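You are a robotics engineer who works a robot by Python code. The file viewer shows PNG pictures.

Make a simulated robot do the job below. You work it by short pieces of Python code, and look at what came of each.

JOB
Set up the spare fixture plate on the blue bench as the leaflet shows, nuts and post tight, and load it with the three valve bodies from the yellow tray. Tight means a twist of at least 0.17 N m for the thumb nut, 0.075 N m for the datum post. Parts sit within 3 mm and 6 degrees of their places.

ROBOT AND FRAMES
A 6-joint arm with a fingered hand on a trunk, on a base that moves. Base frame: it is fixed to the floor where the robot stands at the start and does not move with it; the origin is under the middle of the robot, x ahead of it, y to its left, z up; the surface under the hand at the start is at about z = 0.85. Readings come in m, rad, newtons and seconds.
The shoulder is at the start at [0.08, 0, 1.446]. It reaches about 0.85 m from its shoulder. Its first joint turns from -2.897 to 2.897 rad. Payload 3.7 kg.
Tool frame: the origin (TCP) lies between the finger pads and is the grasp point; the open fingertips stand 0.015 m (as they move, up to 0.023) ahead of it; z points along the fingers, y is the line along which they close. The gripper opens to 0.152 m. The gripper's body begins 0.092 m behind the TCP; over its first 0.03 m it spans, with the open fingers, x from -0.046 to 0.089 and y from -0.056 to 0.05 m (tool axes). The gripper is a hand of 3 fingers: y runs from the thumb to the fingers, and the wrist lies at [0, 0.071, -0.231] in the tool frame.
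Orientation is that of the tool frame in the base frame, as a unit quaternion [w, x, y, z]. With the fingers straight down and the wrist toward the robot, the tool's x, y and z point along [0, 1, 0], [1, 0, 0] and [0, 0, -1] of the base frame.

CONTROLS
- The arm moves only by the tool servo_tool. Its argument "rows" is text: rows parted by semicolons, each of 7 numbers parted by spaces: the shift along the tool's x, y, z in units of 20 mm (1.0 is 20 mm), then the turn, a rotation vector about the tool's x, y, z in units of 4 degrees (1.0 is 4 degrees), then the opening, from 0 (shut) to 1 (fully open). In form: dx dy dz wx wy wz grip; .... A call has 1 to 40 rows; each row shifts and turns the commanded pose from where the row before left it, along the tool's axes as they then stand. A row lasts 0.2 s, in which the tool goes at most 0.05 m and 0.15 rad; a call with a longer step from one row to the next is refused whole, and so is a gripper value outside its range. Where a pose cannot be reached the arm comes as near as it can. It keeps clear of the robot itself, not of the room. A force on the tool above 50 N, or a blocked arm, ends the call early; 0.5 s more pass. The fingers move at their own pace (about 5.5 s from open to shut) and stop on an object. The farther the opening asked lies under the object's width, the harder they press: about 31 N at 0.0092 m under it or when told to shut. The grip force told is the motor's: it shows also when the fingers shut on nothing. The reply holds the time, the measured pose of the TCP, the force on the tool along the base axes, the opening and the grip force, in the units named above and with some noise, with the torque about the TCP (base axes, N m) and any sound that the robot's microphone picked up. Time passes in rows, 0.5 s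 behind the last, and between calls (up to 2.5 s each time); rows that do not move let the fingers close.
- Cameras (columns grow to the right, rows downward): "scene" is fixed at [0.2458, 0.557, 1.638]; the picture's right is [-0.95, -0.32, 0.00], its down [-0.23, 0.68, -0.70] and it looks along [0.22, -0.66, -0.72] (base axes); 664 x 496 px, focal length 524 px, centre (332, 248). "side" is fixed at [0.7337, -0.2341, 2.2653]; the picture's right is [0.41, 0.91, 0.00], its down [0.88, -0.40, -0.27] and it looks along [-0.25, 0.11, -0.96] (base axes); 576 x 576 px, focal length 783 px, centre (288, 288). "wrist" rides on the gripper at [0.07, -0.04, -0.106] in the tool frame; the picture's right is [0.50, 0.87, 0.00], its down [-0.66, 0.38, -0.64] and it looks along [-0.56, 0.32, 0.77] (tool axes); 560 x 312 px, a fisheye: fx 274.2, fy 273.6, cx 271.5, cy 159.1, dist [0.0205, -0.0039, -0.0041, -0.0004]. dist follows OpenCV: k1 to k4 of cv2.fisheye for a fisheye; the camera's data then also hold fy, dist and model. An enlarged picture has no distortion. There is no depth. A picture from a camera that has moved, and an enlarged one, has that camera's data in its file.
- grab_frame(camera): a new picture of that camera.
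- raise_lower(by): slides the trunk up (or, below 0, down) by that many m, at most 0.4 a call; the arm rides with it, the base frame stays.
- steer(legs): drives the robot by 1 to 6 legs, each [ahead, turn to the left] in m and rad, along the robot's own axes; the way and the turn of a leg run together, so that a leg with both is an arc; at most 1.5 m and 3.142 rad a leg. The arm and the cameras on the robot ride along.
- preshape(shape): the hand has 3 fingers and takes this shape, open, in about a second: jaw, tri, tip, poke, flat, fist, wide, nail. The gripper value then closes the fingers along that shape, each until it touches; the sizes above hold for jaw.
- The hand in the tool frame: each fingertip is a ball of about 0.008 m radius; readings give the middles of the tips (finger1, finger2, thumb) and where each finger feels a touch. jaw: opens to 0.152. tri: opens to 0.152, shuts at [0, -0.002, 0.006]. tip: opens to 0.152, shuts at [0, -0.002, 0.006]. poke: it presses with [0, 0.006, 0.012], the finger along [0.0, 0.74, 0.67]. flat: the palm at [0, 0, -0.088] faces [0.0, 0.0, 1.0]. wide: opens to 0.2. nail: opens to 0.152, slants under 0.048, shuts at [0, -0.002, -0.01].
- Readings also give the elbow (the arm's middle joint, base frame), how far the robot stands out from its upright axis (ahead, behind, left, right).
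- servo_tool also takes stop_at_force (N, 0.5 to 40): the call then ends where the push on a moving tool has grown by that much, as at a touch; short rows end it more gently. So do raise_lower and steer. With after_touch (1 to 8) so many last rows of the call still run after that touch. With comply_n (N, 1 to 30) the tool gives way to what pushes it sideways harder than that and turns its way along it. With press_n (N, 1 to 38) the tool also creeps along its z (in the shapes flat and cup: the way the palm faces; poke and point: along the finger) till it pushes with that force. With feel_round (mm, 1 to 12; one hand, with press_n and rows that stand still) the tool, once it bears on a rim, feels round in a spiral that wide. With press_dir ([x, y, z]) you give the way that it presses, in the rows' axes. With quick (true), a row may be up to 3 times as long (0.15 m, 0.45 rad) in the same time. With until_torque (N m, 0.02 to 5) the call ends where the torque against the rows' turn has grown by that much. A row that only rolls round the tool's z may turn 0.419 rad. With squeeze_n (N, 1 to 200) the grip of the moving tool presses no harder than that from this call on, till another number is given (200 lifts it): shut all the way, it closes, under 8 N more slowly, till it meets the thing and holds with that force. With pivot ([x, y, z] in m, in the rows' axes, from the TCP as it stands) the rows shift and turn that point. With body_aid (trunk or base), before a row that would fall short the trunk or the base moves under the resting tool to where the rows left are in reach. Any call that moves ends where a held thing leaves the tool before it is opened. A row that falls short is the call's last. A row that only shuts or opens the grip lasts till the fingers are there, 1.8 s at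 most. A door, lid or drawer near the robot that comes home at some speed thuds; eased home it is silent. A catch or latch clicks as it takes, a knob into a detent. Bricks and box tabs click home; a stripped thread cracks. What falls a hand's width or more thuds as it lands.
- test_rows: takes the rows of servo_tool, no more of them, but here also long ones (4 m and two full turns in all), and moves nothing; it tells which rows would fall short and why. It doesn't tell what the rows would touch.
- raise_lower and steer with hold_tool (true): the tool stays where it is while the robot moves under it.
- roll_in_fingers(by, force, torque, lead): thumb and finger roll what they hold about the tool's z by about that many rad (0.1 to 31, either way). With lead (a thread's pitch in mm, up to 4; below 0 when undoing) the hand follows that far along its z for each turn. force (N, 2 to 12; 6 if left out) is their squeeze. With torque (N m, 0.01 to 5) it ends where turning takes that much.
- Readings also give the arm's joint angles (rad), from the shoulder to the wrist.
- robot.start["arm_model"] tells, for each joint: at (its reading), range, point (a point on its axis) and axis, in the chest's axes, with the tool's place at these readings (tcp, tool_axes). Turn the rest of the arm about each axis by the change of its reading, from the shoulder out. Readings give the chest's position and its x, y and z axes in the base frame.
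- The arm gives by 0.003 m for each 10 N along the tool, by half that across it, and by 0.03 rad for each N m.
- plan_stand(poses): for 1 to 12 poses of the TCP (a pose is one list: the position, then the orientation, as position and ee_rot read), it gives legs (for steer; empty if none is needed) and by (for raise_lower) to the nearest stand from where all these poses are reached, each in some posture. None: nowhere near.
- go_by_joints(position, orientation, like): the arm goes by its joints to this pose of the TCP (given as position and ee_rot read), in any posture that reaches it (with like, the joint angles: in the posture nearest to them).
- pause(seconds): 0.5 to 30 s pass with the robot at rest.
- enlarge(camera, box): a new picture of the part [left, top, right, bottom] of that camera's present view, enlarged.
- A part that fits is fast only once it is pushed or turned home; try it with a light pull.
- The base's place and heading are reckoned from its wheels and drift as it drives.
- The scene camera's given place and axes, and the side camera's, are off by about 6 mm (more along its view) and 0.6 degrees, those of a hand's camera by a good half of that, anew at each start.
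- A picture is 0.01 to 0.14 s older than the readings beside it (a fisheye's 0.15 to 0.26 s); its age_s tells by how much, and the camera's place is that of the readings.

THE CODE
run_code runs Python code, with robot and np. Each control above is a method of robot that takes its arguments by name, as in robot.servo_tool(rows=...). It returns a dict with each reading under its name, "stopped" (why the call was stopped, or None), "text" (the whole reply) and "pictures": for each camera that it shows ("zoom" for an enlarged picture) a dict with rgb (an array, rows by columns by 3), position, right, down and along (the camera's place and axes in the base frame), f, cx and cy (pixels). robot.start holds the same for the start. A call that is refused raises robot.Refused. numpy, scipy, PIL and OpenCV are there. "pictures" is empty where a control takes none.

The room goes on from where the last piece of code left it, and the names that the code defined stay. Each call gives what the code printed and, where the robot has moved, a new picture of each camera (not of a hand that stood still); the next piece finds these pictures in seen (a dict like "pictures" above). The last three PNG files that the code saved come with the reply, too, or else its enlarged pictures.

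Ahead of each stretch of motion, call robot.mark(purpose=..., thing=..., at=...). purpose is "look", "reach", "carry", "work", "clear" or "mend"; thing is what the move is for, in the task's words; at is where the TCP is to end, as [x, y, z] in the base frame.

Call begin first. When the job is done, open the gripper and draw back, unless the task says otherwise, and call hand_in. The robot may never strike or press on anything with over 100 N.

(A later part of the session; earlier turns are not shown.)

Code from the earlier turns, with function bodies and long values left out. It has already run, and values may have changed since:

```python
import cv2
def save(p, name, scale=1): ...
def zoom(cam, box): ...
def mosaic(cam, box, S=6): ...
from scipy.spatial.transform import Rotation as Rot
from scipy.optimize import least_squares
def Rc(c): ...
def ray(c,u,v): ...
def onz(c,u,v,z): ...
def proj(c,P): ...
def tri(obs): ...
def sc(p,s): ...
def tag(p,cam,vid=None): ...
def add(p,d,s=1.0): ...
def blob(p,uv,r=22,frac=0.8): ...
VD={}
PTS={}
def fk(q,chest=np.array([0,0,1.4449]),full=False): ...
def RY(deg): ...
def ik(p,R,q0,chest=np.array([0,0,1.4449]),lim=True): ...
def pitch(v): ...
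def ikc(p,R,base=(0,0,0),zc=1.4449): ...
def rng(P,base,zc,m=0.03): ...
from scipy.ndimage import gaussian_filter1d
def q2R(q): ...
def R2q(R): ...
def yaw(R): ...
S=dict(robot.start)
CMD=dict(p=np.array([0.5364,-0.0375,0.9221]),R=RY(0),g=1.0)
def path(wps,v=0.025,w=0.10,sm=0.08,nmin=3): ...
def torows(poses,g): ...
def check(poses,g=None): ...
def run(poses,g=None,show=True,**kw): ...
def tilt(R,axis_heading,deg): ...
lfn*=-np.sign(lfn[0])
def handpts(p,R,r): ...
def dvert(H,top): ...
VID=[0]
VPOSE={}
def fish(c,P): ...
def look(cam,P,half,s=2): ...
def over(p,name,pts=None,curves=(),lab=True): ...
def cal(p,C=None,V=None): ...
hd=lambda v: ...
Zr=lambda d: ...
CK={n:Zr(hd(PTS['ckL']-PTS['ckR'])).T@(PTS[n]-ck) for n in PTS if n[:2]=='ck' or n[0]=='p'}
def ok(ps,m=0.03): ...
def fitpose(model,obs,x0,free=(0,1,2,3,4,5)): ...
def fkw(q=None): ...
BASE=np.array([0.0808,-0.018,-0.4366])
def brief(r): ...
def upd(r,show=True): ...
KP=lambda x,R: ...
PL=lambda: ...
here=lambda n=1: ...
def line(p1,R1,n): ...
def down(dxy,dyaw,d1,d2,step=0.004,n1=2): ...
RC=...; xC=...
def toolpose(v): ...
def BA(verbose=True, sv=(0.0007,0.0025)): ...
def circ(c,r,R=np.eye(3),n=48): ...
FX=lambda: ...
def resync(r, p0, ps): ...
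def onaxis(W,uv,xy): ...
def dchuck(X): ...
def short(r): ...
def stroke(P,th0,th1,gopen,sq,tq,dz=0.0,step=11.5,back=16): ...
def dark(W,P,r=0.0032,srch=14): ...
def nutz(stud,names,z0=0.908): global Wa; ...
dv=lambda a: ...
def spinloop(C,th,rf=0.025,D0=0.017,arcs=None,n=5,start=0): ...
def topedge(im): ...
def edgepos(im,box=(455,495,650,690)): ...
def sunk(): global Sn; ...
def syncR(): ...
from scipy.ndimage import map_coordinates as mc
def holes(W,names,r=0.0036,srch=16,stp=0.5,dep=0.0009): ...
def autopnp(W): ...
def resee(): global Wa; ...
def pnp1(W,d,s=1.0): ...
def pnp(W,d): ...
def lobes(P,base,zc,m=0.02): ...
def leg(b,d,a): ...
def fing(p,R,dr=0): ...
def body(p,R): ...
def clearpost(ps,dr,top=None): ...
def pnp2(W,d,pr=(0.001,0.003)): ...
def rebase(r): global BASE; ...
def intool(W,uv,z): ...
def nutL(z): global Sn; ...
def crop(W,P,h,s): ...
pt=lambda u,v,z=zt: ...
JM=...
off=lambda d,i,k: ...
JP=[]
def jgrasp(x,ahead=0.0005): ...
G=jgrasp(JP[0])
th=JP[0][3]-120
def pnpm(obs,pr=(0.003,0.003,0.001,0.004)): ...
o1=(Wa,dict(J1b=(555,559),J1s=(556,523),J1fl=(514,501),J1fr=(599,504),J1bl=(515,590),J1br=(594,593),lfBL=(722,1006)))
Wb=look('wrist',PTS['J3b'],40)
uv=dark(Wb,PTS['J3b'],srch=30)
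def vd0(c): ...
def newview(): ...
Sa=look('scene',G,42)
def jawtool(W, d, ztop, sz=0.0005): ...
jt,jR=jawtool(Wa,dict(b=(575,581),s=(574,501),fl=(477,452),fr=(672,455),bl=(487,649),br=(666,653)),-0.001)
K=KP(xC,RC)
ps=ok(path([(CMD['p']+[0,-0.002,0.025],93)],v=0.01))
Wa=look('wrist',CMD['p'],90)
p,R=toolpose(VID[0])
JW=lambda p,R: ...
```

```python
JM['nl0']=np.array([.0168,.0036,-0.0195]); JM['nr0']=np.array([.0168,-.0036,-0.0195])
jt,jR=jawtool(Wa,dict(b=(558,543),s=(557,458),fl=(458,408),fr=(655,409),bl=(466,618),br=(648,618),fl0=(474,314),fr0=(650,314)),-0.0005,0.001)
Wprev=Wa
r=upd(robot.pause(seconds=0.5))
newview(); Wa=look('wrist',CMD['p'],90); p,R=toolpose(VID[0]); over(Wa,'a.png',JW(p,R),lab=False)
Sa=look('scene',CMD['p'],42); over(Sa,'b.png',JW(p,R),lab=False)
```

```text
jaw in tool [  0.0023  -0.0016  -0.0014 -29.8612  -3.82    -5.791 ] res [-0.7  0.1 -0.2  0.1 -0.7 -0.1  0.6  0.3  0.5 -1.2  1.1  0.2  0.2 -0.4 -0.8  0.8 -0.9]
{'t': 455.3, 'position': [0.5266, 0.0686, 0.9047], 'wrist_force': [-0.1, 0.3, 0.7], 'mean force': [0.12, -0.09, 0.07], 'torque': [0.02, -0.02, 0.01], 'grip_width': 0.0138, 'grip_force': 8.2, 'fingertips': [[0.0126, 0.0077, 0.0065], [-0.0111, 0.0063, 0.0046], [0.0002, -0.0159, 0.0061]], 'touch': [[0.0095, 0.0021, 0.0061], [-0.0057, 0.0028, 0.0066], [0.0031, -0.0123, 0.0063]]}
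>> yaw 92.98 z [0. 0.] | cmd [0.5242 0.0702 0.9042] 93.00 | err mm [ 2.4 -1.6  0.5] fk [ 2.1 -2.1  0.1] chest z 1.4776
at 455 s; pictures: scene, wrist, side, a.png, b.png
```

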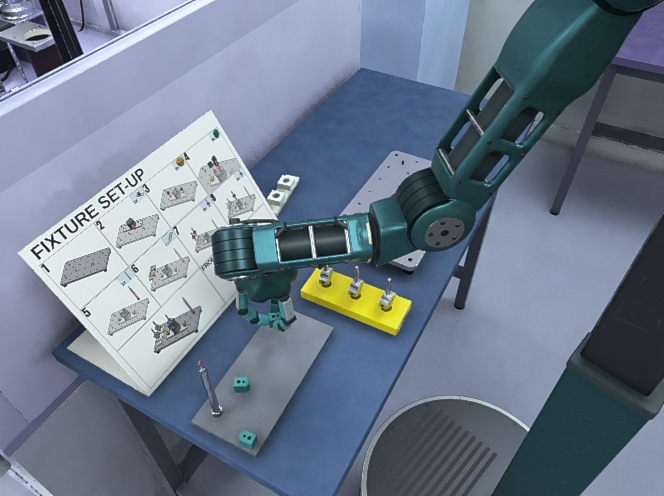

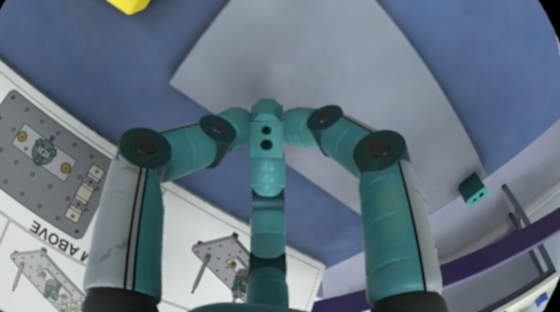

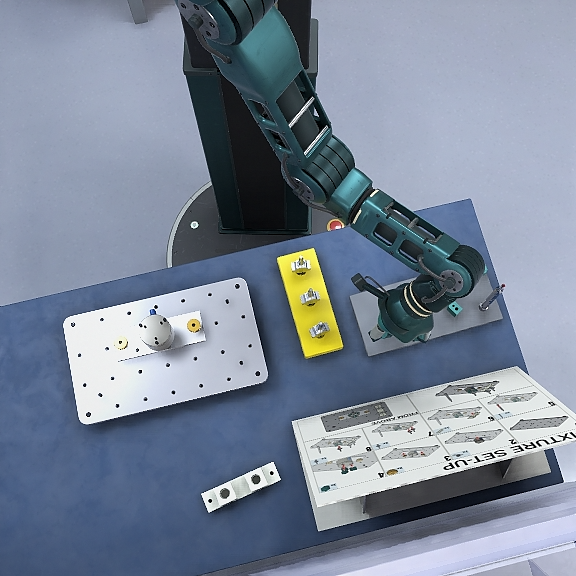

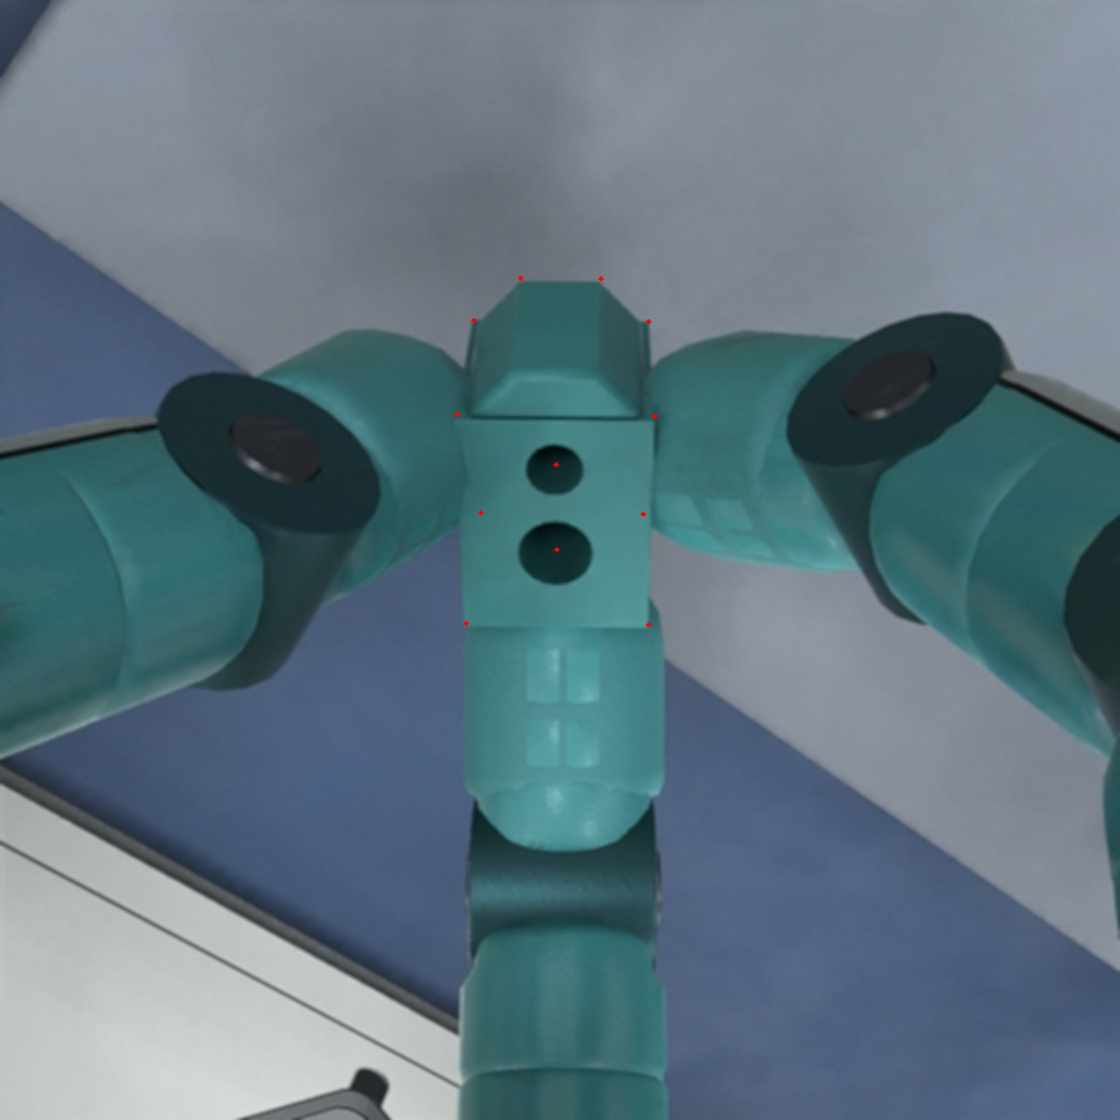

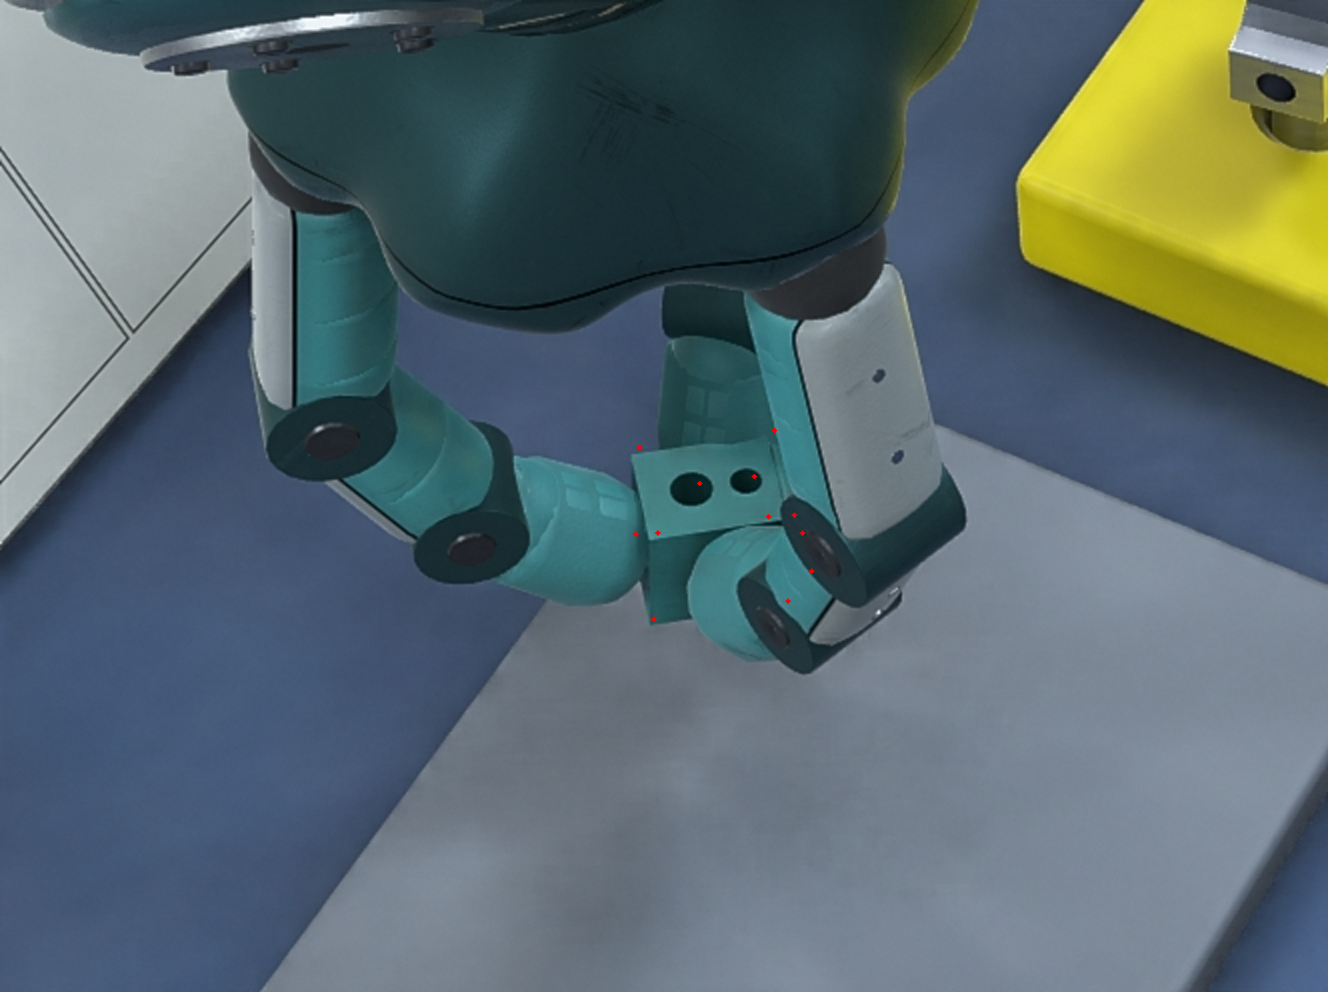

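```python
jt,jR=jawtool(Wa,dict(b=(555,553),s=(555,469),fl=(456,420),fr=(653,421),bl=(463,627),br=(646,627),fl0=(474,322),fr0=(650,323)),-0.001,0.001)
xC[:2]+=[0.0001,-0.0004]; K=KP(xC,RC); ZJ=xC[2]+0.044+0.0202
def jtarget(w,dz):
    b=K['p%sb'%w]; h=xC[3]+dict(F=90,L=210,R=-30)[w]
    Rt=Zr(h)@jR.T; return np.r_[b[:2],ZJ+dz]-Rt@jt,Rt
T,RT=jtarget('F',0.018); print(T,yaw(RT),RT[:,2])
ps=ok(path([(CMD['p']+[0,-0.015,0.07],108),([0.505,-0.06,1.003],108),([0.43,-0.24,1.003],72),(T+[0,0,0.018],RT),(T,RT)],v=0.025,sm=0.06),0.02)
r=run(ps+[ps[-1]])
p,R=resee(); over(Wa,'a.png',{**FX(),**JW(p,R)},lab=False)
Wb=look('wrist',CMD['p']-[0,0,0.01],90); over(Wb,'b.png',{**FX(),**JW(p,R)},lab=False)
Sa=look('scene',CMD['p'],42); over(Sa,'c.png',{**FX(),**JW(p,R)},lab=False)
```

```text
jaw in tool [  0.0019  -0.0015  -0.0015 -29.7859  -3.82    -4.8791] res [-0.   0.4 -0.5  0.3 -0.7 -0.9  0.4  0.5  1.4 -1.4  0.5  1.1  0.  -0.5 -1.   0.5 -0.5]
[ 0.3864 -0.3284  0.9708] 49.885133634391295 [-0.1079  0.0042 -0.9942]
{'t': 461.0, 'position': [0.3873, -0.3284, 0.9722], 'wrist_force': [-0.2, 0.3, -0.2], 'torque': [0.0, 0.0, 0.02], 'grip_width': 0.0139, 'grip_force': 7.1, 'fingertips': [[0.0126, 0.0077, 0.0065], [-0.0111, 0.0063, 0.0046], [0.0002, -0.0159, 0.0061]], 'touch': [[0.0102, 0.0031, 0.006], [-0.004, 0.0031, 0.0061], [0.0025, -0.0104, 0.006]]}
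>> yaw 49.85 z [-0.1106  0.0002] | cmd [ 0.3864 -0.3284  0.9708] 49.89 | err mm [0.9 0.  1.4] fk [ 2.4 -1.2  0.2] chest z 1.4776
  seen tool [ 0.3867 -0.3298  0.972 ] [-0.1102  0.0009] 50.1 vs cmd [ 0.3 -1.3  1.2] res 0.4 7
at 461 s; pictures: scene, wrist, side, a.png, b.png, c.png
```

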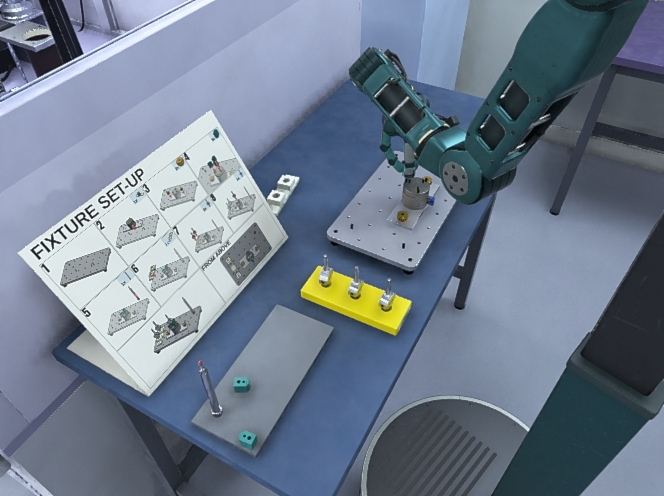

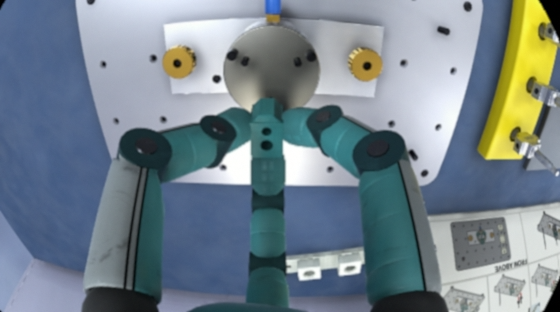

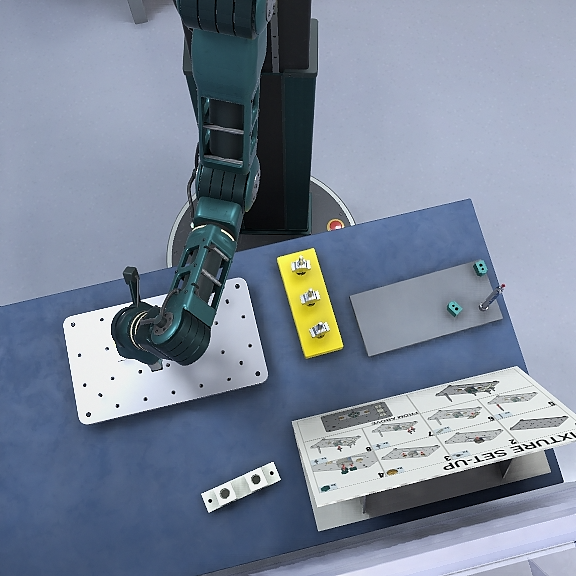

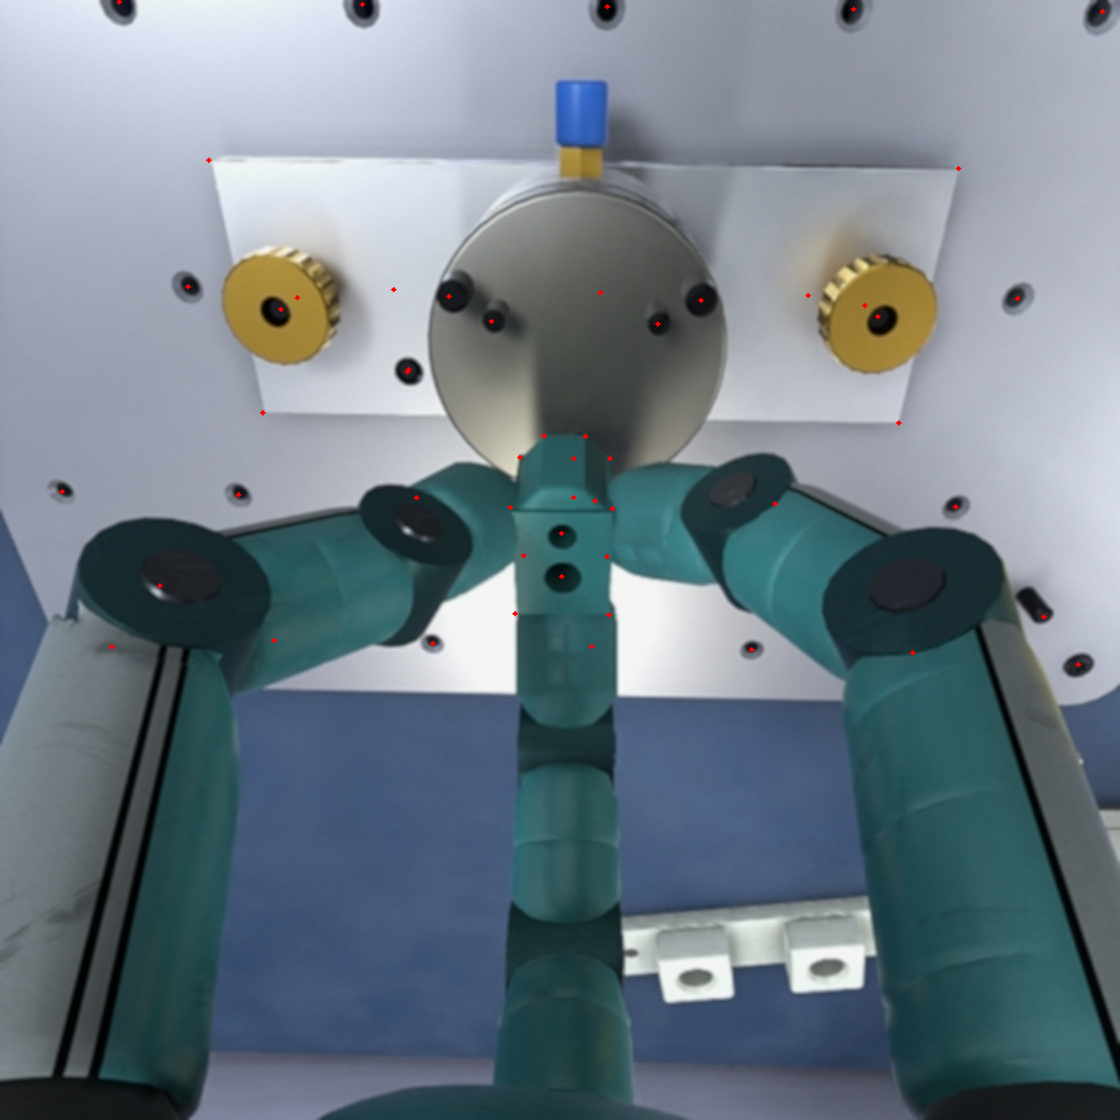

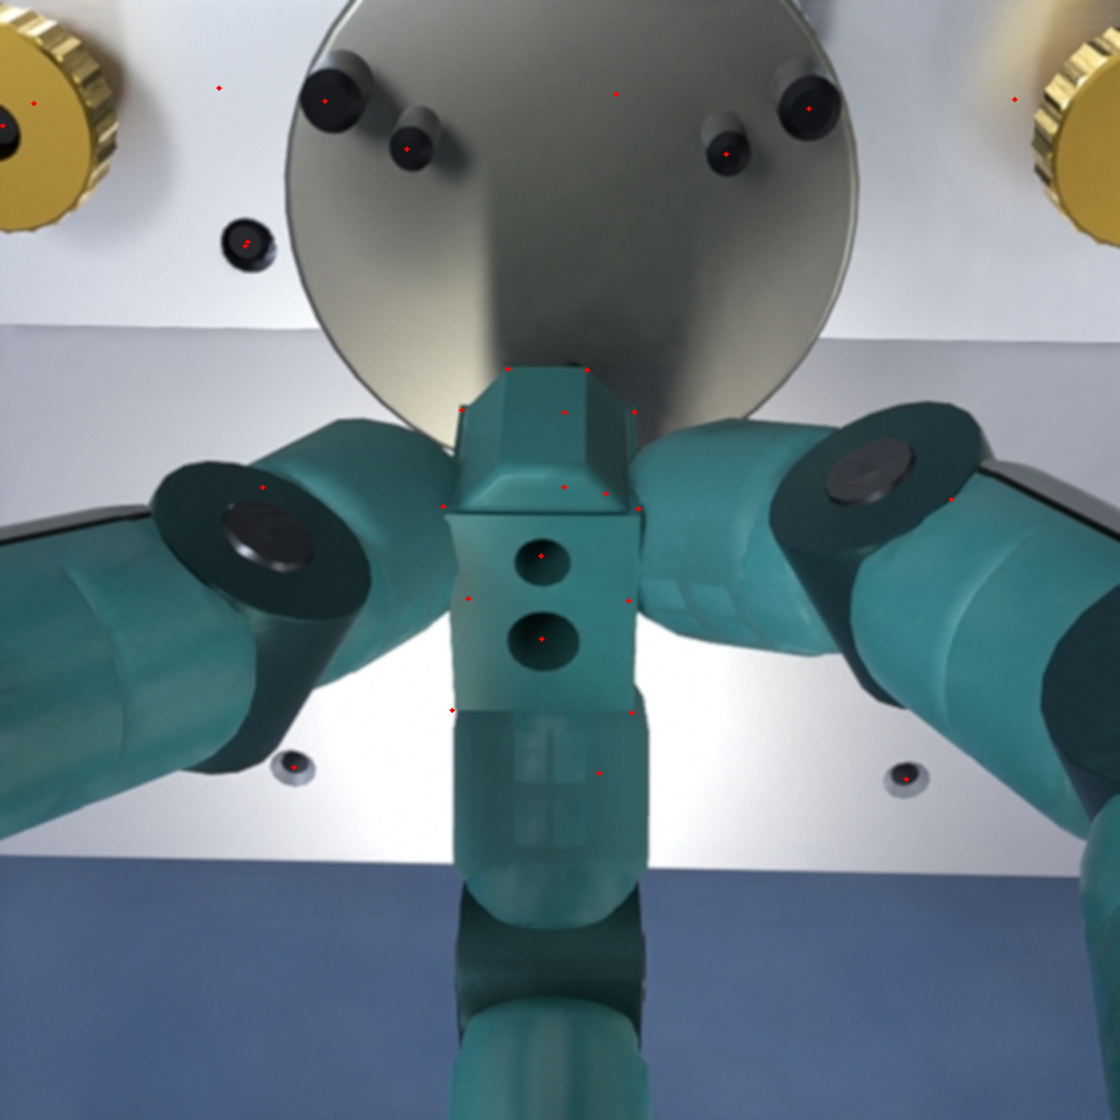

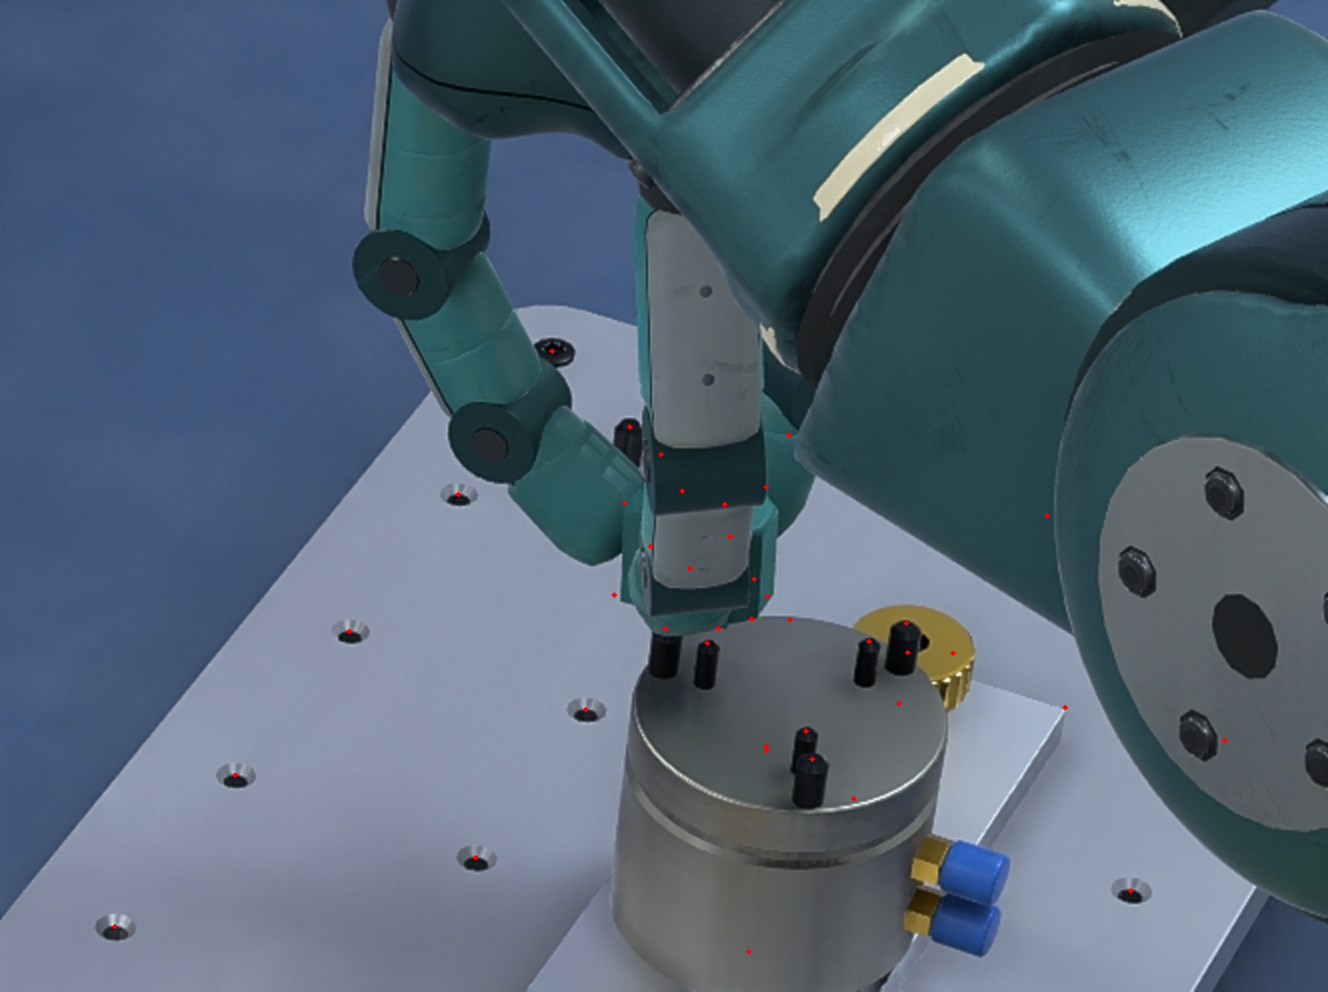

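```python
for w,a in dict(F=-90,L=30,R=150).items():
    CK['p%sb'%w]=0.0246*dv(a)+[0,0,0.0537]; CK['p%ss'%w]=0.01655*dv(a)+[0,0,0.0537]
xC,RC=fitpose(CK,[(Wb,dict(pRb=(331,101),pRs=(411,149),pLb=(809,109),pLs=(728,155))),(Sa,dict(pFs=(708,645),pLb=(811,760),pLs=(806,733),pRb=(905,628),pRs=(868,644)))],xC,free=(0,1,2,3))
xC[2]=0.8905; K=KP(xC,RC)
Rj=R@jR; x0=np.r_[p+R@jt,hd(Rj[:,0]),0,0]
xj,Rj=fitpose(JM,[(Wb,dict(b=(543,641),s=(542,562),fl=(445,515),fr=(639,515),bl=(456,711),br=(633,711),fl0=(459,405),fr0=(633,405))),(Sa,dict(br0=(621,601)))],x0)
jt=R.T@(xj[:3]-p); jR=R.T@Rj; print(jt,jR[:,2],'bottom holes',xj[:3]+Rj@[0,0,-0.0202],K['pFb'])
```

```text
pose [ 0.3599 -0.3237  0.8903 79.3081  0.      0.    ] res [-0.6 -0.2 -0.4 -0.   0.7  0.1 -0.  -0.4 -0.5 -0.3  0.1  1.4 -0.7 -0.8 -0.8  0.6  0.2 -0.9]
pose [  0.3849  -0.3297   0.9735 170.0755  -0.2064   3.8919] res [ 0.5  0.4  0.3 -0.1 -1.3  0.2  0.5  0.4 -0.8 -0.7  0.9 -0.4 -0.  -0.3 -0.2 -0.3 -1.8 -0.7]
[ 0.0016 -0.0012 -0.0012] [ 0.0354 -0.0239 -0.9991] bottom holes [ 0.3835 -0.3297  0.9533] [ 0.3841 -0.3283  0.9442]
at 461 s; pictures: none, as the robot has not moved
```

```python
def setcmd(p,R):
    CMD['p']=p.copy(); CMD['R']=Rot.from_matrix([R,R,Zr(0.2)@q2R(S['ee_rot'])]).mean().as_matrix()
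def fitjaw(W,jt,jR,sz=0.0005):
    # edge-based refinement of the held jaw's pose in the tool frame
    p,R=toolpose(W['vid']); c=cal({k:x for k,x in W.items() if k!='rgb'})
    g=cv2.GaussianBlur(W['rgb'].astype(np.float32),(0,0),1.2)
    seg=lambda a,b,n=10:np.array([JM[a]*(1-t)+JM[b]*t for t in np.linspace(0.12,0.88,n)])
    curves=[circ(JM['b'],0.0031,n=25),circ(JM['s'],0.00232,n=21),seg('bl','br'),seg('fl','bl'),seg('fr','br'),seg('nl0','nr0',8)]
    x=np.zeros(6)
    def tf(x,M): return p+(jt+x[:3]+(M+[0,0,0.007])@(Rot.from_rotvec(x[3:]).as_matrix()@jR).T-jR@[0,0,0.007])@R.T
    for rad in (14,8,4,3):
        Ms,Ts,Ns=[],[],[]
        for M in curves:
            E=proj(c,tf(x,M)); t=np.gradient(E,axis=0); N_=np.c_[t[:,1],-t[:,0]]; N_/=np.linalg.norm(N_,axis=1)[:,None]
            o=np.arange(-rad,rad+.01,0.25); X=E[:,None,:]+N_[:,None,:]*o[None,:,None]-0.5
            pr=np.stack([mc(g[...,k],[X[...,1],X[...,0]],order=1) for k in range(3)],-1); gr=np.linalg.norm(np.gradient(gaussian_filter1d(pr,3,axis=1),axis=1),axis=2)
            i=np.argmax(gr,1); good=gr.max(1)>0.35
            Ms.append(M[good]); Ts.append((E+N_*o[i][:,None])[good]); Ns.append(N_[good])
        M,T_,N_=map(np.vstack,(Ms,Ts,Ns))
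        s=least_squares(lambda y:np.r_[((proj(c,tf(y*[.001,.001,.001,.05,.05,.05],M))-T_)*N_).sum(1)/2,y[2]*.001/sz],x/[.001,.001,.001,.05,.05,.05],loss='soft_l1'); x=s.x*[.001,.001,.001,.05,.05,.05]
    R2=Rot.from_rotvec(x[3:]).as_matrix()@jR; t2=jt+x[:3]+R2@[0,0,0.007]-jR@[0,0,0.007]
    print('  jaw moved',np.round(x[:3]*1000,2),np.round(np.degrees(x[3:]),1),'rms %.2f'%(2*np.median(np.abs(s.fun))))
    return t2,R2
def jawcurves(p,R):
    Wd=lambda M:p+(jt+np.array(M)@jR.T)@R.T
    return [Wd(circ(JM['b'],0.0031)),Wd(circ(JM['s'],0.00232)),Wd([JM[k] for k in ('fl','bl','br','fr','fl')]),Wd([JM['nl0'],JM['nr0']])]
Wd=lambda uv,z:None
print(proj(cal(Wb),[xj[:3]+Rj@JM['nl0'],xj[:3]+Rj@JM['nr0']]))
for xx in (0.0165,0.0168,0.017): print(xx,proj(cal(Wb),xj[:3]+Rj@[xx,0,-0.0195]))
setcmd(p,R); T,RT=jtarget('F',0.0135); print(T,yaw(RT),RT[:,2])
ps=ok(path([(T,RT)],nmin=3),0.02); r=run(ps+[ps[-1]])
p,R=resee(); Wb=look('wrist',CMD['p']-[0,0,0.01],90); over(Wb,'b.png',FX(),curves=jawcurves(p,R),lab=False)
Sa=look('scene',CMD['p'],42); over(Sa,'c.png',{**FX(),**JW(p,R)},lab=False)
print('bottom',p+R@(jt+jR@[0,0,-0.0202]),K['pFb'],hd((R@jR)[:,0]),(R@jR)[:,2])
```

```text
[[505.1806 364.3612]
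 [585.1785 364.3802]]
0.0165 [[545.2126 367.4756]]
0.0168 [[545.174  364.3707]]
0.017 [[545.1482 362.2963]]
[ 0.386  -0.3284  0.9668] 49.179928694948195 [-0.0424  0.005  -0.9991]
{'t': 462.3, 'position': [0.3868, -0.328, 0.9673], 'wrist_force': [-0.5, 0.1, -1.4], 'torque': [0.02, 0.0, -0.01], 'grip_width': 0.0138, 'grip_force': 8.4, 'fingertips': [[0.0126, 0.0077, 0.0065], [-0.0111, 0.0063, 0.0046], [0.0002, -0.0159, 0.0061]], 'touch': [[0.0098, 0.0037, 0.0056], [-0.0053, 0.0025, 0.0063], [0.0033, -0.0114, 0.0054]]}
>> yaw 49.16 z [-0.0377  0.0076] | cmd [ 0.386  -0.3284  0.9668] 49.18 | err mm [0.8 0.4 0.5] fk [ 2.8 -0.1 -1. ] chest z 1.4776
  seen tool [ 0.3866 -0.3282  0.9659] [-0.0415  0.0067] 49.3 vs cmd [ 0.6  0.2 -0.9] res 0.5 5
bottom [ 0.3847 -0.3281  0.947 ] [ 0.3841 -0.3283  0.9442] 169.42134849142568 [-0.001  -0.0017  1.    ]
at 462 s; pictures: scene, wrist, side, b.png, c.png
```

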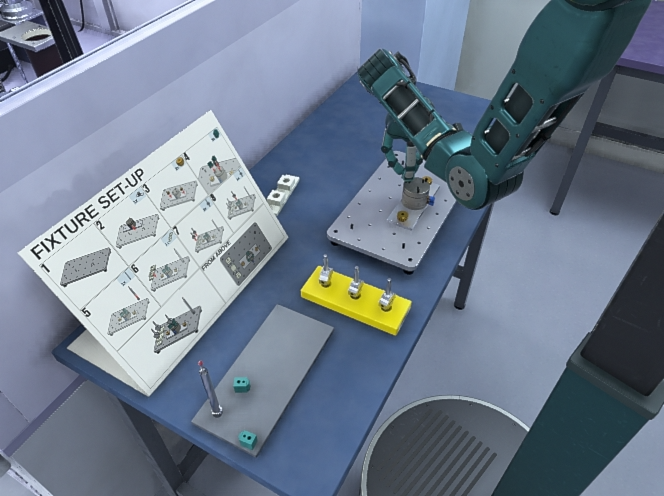

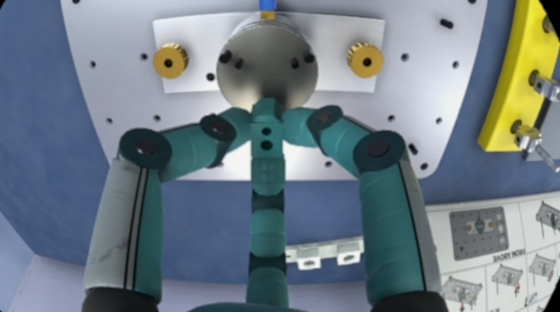

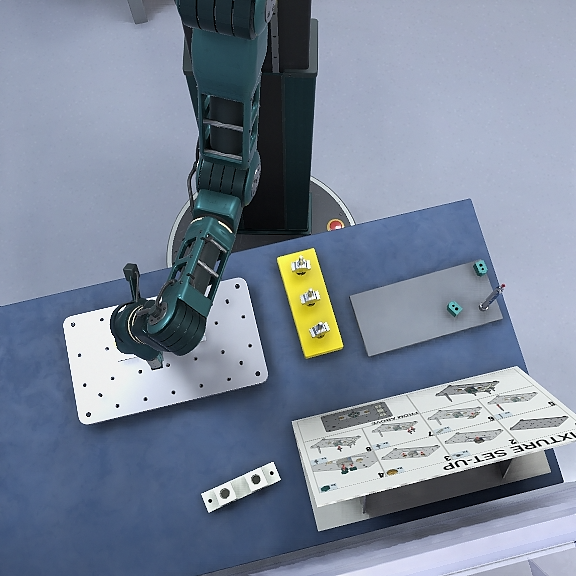

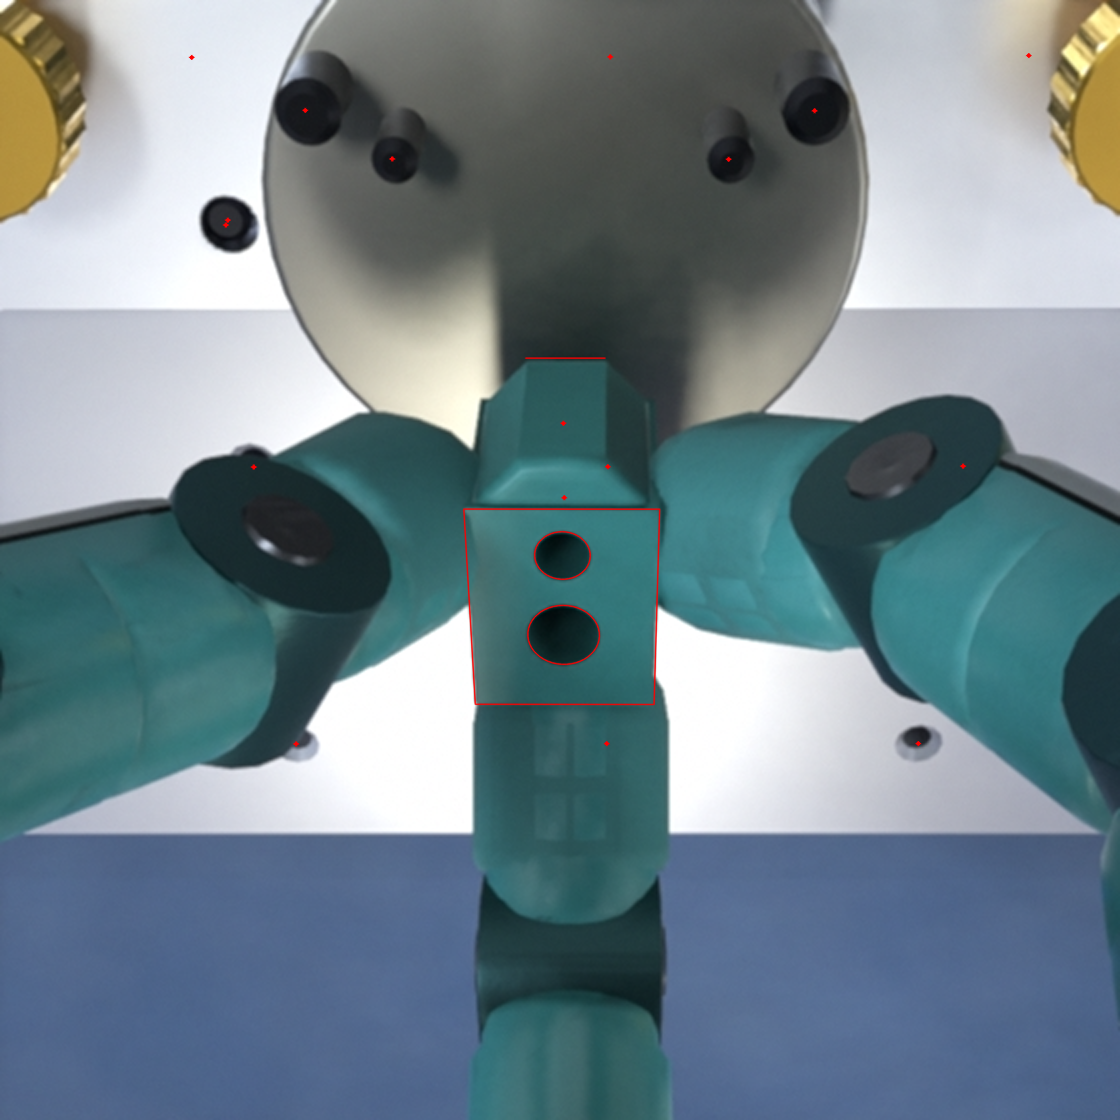

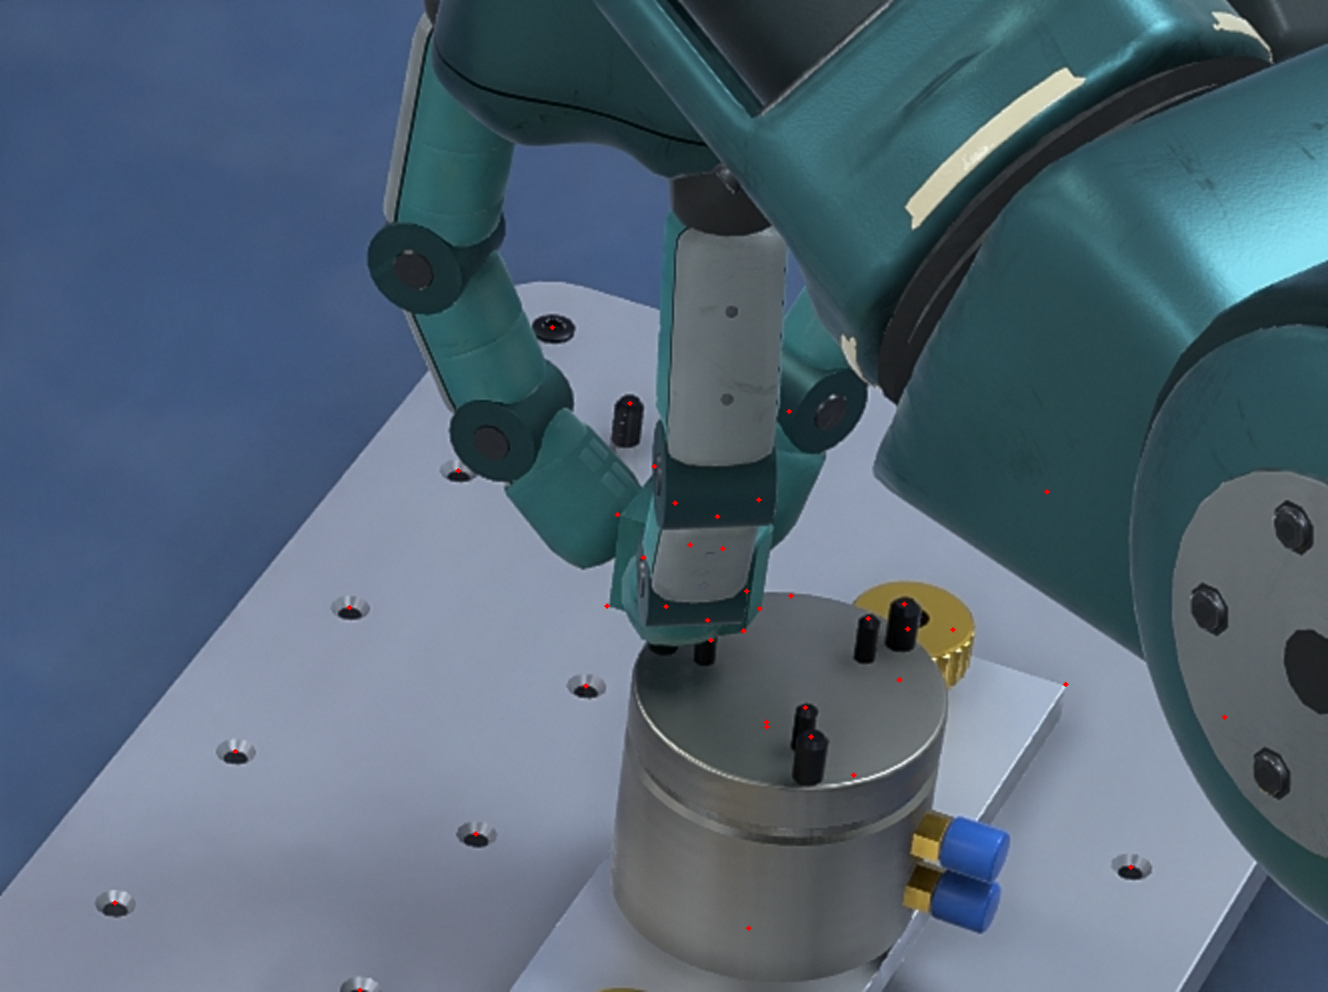

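```python
robot.mark(purpose='carry',thing='jaw',at=[0.3856,-0.3285,0.955])
r=run(ok(down((-0.0005,-0.0001),0,0.0015,0.013,step=0.002),0.02),stop_at_force=3); resync(r,None,None)
p,R=resee(); over(Wa,'a.png',JW(p,R),jawcurves(p,R),lab=False); print(JW(p,R)['b'],K['pFb'])
```

```text
{'t': 464.8, 'position': [0.3874, -0.3284, 0.9537], 'wrist_force': [0.3, -0.6, 0.6], 'torque': [0.01, -0.02, 0.01], 'grip_width': 0.0139, 'grip_force': 7.8, 'fingertips': [[0.0126, 0.0077, 0.0065], [-0.0106, 0.0062, 0.0058], [0.0002, -0.0159, 0.0061]], 'touch': [[0.0099, 0.0022, 0.0073], [-0.0047, 0.0028, 0.0058], [0.0029, -0.0101, 0.0062]]}
  !! stopped in row 9: the force on the tool changed by as much as was asked; the commanded pose now lies on the row's line, as far along as the tool got
>> yaw 49.16 z [-0.0384  0.0058] | cmd [ 0.3855 -0.3285  0.9523] 49.18 | err mm [1.9 0.1 1.4] fk [ 3.  -0.4  1.5] chest z 1.4776
cmd z -> 0.9537426373473725
  seen tool [ 0.3862 -0.3288  0.9541] [-0.0382  0.006 ] 49.3 vs cmd [ 0.7 -0.3  0.4] res 0.4 6
[ 0.3843 -0.3287  0.9554] [ 0.3841 -0.3283  0.9442]
at 465 s; pictures: scene, wrist, side, a.png
```

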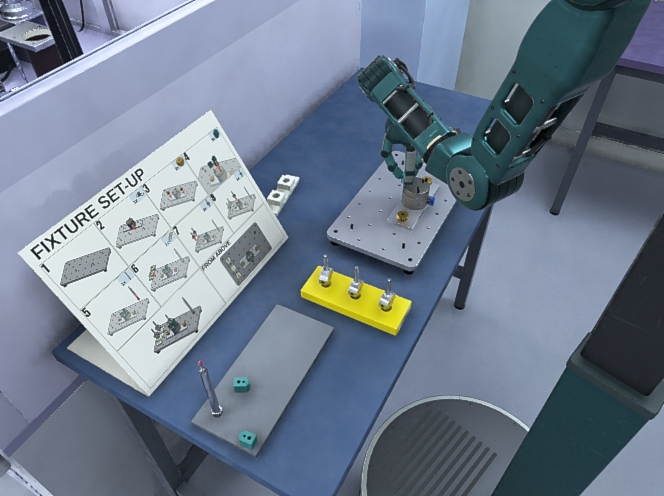

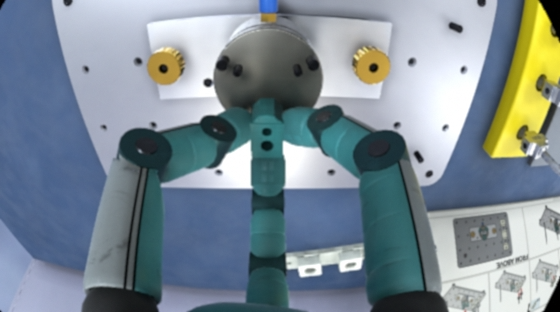

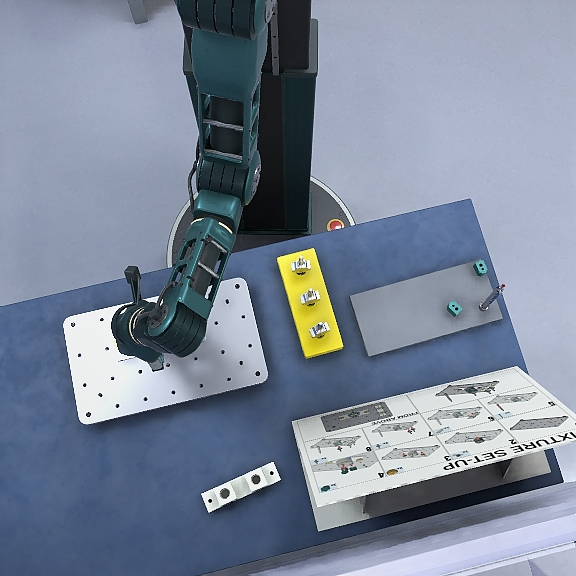

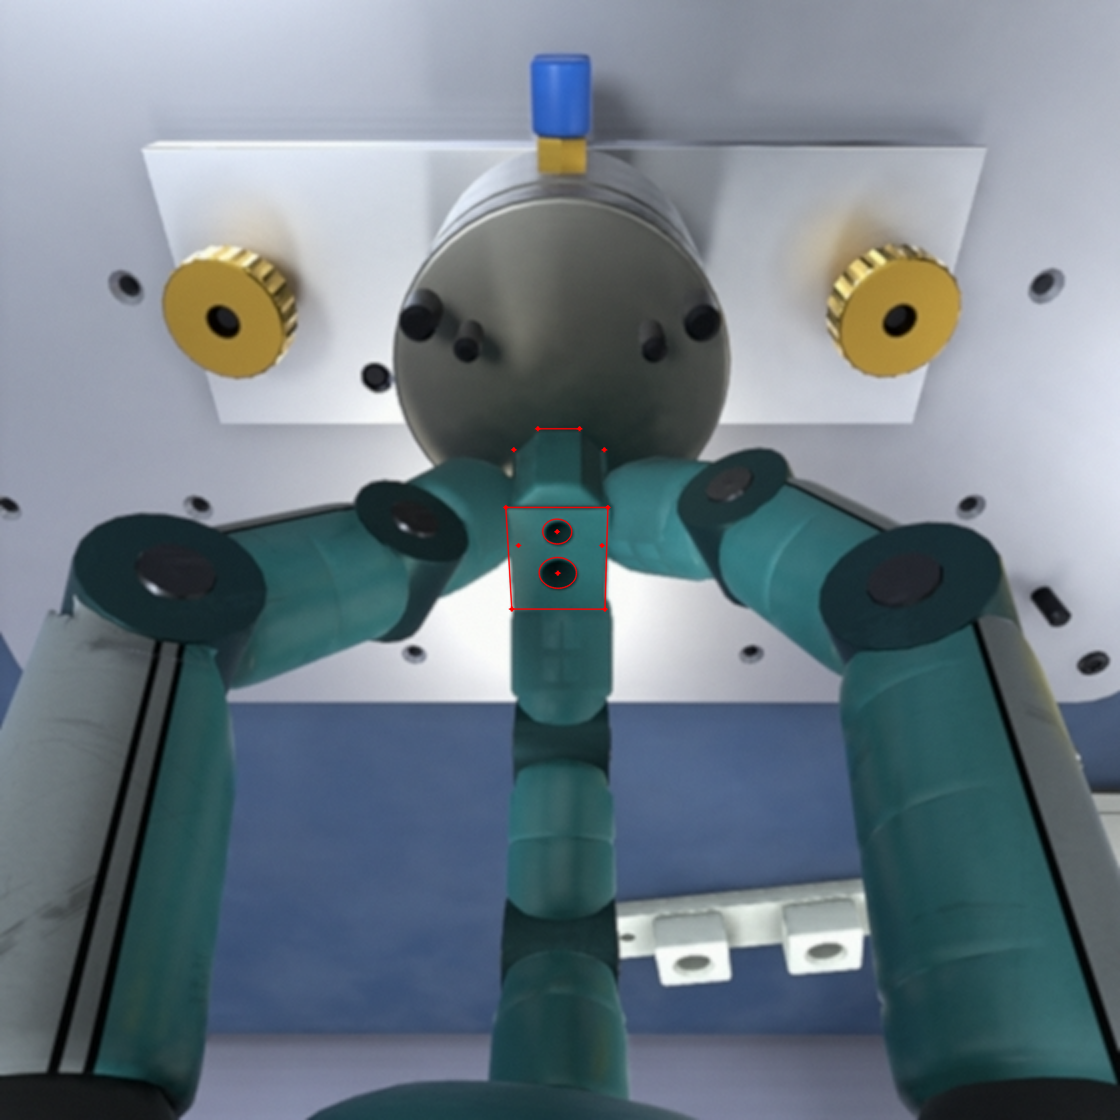

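```python
G=jgrasp(JP[1]); print(G)
H=G+[0.0025,-0.0014,0.028]
p0=CMD['p'].copy()
ps=path([(p0+[0,0,0.045],49.3),((0.44,-0.2,1.02),85),((0.505,0.06,1.0),185),(H+[-0.003,-0.012,0.03],199.3),(H,199.3)],v=0.03,w=0.115,sm=0.05)
print(len(ps)); ok(ps,0.02); clearpost(ps,0.002); clearpost([(G,RY(199.3))],0.002)
for p,R in ps[::3]: print(p,round(yaw(R)),'lf %.3f'%np.min(np.abs((np.vstack([fing(p,R),body(p,R)])-PTS['lfBR'])@lfn)))
print(max((Rot.from_matrix(a[1])*Rot.from_matrix(b[1]).inv()).magnitude() for a,b in zip(ps,ps[1:])),max(np.linalg.norm(a[0]-b[0]) for a,b in zip(ps,ps[1:])))
```

```text
[0.5325 0.1892 0.8791]
33
post clearance fingers 0.0244 body 0.0034
post clearance fingers 0.0223 body 0.0056
[ 0.3856 -0.3282  0.9634] 49 lf 0.172
[ 0.3902 -0.3175  0.9962] 52 lf 0.187
[ 0.4104 -0.2698  1.0085] 66 lf 0.185
[ 0.4368 -0.2062  1.0182] 84 lf 0.182
[ 0.4526 -0.1495  1.0161] 104 lf 0.186
[ 0.4671 -0.0914  1.0116] 127 lf 0.175
[ 0.4818 -0.0327  1.0071] 149 lf 0.162
[0.4958 0.0231 1.0028] 171 lf 0.155
[0.5095 0.0794 0.989 ] -173 lf 0.147
[0.5236 0.14   0.9564] -165 lf 0.130
[0.5325 0.1774 0.9259] -161 lf 0.111
0.13212191488530886 0.02493721590567806
at 465 s; pictures: none, as the robot has not moved
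```

```python
lean=lambda h,a:Rot.from_rotvec(np.radians(a)*np.array([np.sin(np.radians(h)),-np.cos(np.radians(h)),0])).as_matrix()
R2=lean(74,4)@RY(199.3); print(R2[:,2])
print('place margin',ikc(np.r_[K['pRb'][:2],0.955],Zr(-150)@R2,BASE,1.4776)[1],'pick',ikc(G,R2,BASE,1.4776)[1])
ps=path([(p0+[0,0,0.05],CMD['R']),((0.44,-0.2,1.02),85),((0.505,0.06,1.0),185),(H+[-0.003,-0.012,0.03],R2),(H,R2)],v=0.03,w=0.115,sm=0.05)
print(len(ps)); ok(ps,0.02); assert clearpost(ps,0.002)>0.007; clearpost([(G,R2)],0.002)
robot.mark(purpose='clear',thing='jaw',at=list(p0+[0,0,0.05]))
r=run(here(1),0.2)
robot.mark(purpose='reach',thing='jaw',at=list(G))
r=run(ps,0.21)
newview(); Wa=look('wrist',G,110); over(Wa,'a.png',{k:PTS[k] for k in PTS if k[:2] in('J2','J3') or k=='ball'})
Ws=look('side',K['pFb'],48); over(Ws,'b.png',{k:K[k] for k in K if k[0]=='p'},lab=False)
```

```text
[ 0.0192  0.0671 -0.9976]
place margin 0.30128651133068174 pick 0.2433254537813312
34
post clearance fingers 0.0243 body 0.0081
post clearance fingers 0.0222 body 0.0094
{'t': 466.1, 'position': [0.3885, -0.3287, 0.9534], 'wrist_force': [0.2, 0.0, 0.7], 'mean force': [0.01, 0.01, 0.66], 'torque': [-0.01, -0.01, 0.02], 'grip_width': 0.0311, 'grip_force': 0.0, 'fingertips': [[0.0202, 0.0117, 0.0056], [-0.0208, 0.012, 0.0056], [0.0007, -0.0241, 0.0065]]}
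>> yaw 49.16 z [-0.0377  0.0076] | cmd [ 0.3855 -0.3285  0.9537] 49.18 | err mm [ 3.  -0.2 -0.3] fk [ 2.9 -0.3 -0.2] chest z 1.4776
{'t': 473.3, 'position': [0.5376, 0.1883, 0.9096], 'wrist_force': [0.0, 0.8, -0.5], 'torque': [0.01, -0.01, -0.01], 'grip_width': 0.0312, 'grip_force': 0.1, 'fingertips': [[0.0202, 0.0117, 0.0056], [-0.0209, 0.0114, 0.0066], [0.0007, -0.0241, 0.0065]]}
>> yaw -160.75 z [0.0158 0.0672] | cmd [0.535  0.1878 0.9071] -160.77 | err mm [2.6 0.5 2.5] fk [ 4.2 -0.7  2.4] chest z 1.4776
J2b (557,616) J2s (607,643) J2fr (604,697) J2fl (668,616) J2br (480,633) J2bl (538,544) J2fr0 (608,620) J2fl0 (666,541) J2br0 (494,558) J2bl0 (548,473) J3b (426,1039) J3s (397,1016) J3fr (414,988) J3fl (350,1018) J3br (484,1046) J3bl (420,1073) J3fr0 (429,907) J3fl0 (369,937) J3br0 (494,964) J3bl0 (434,992)
at 473 s; pictures: scene, wrist, side, a.png, b.png
```

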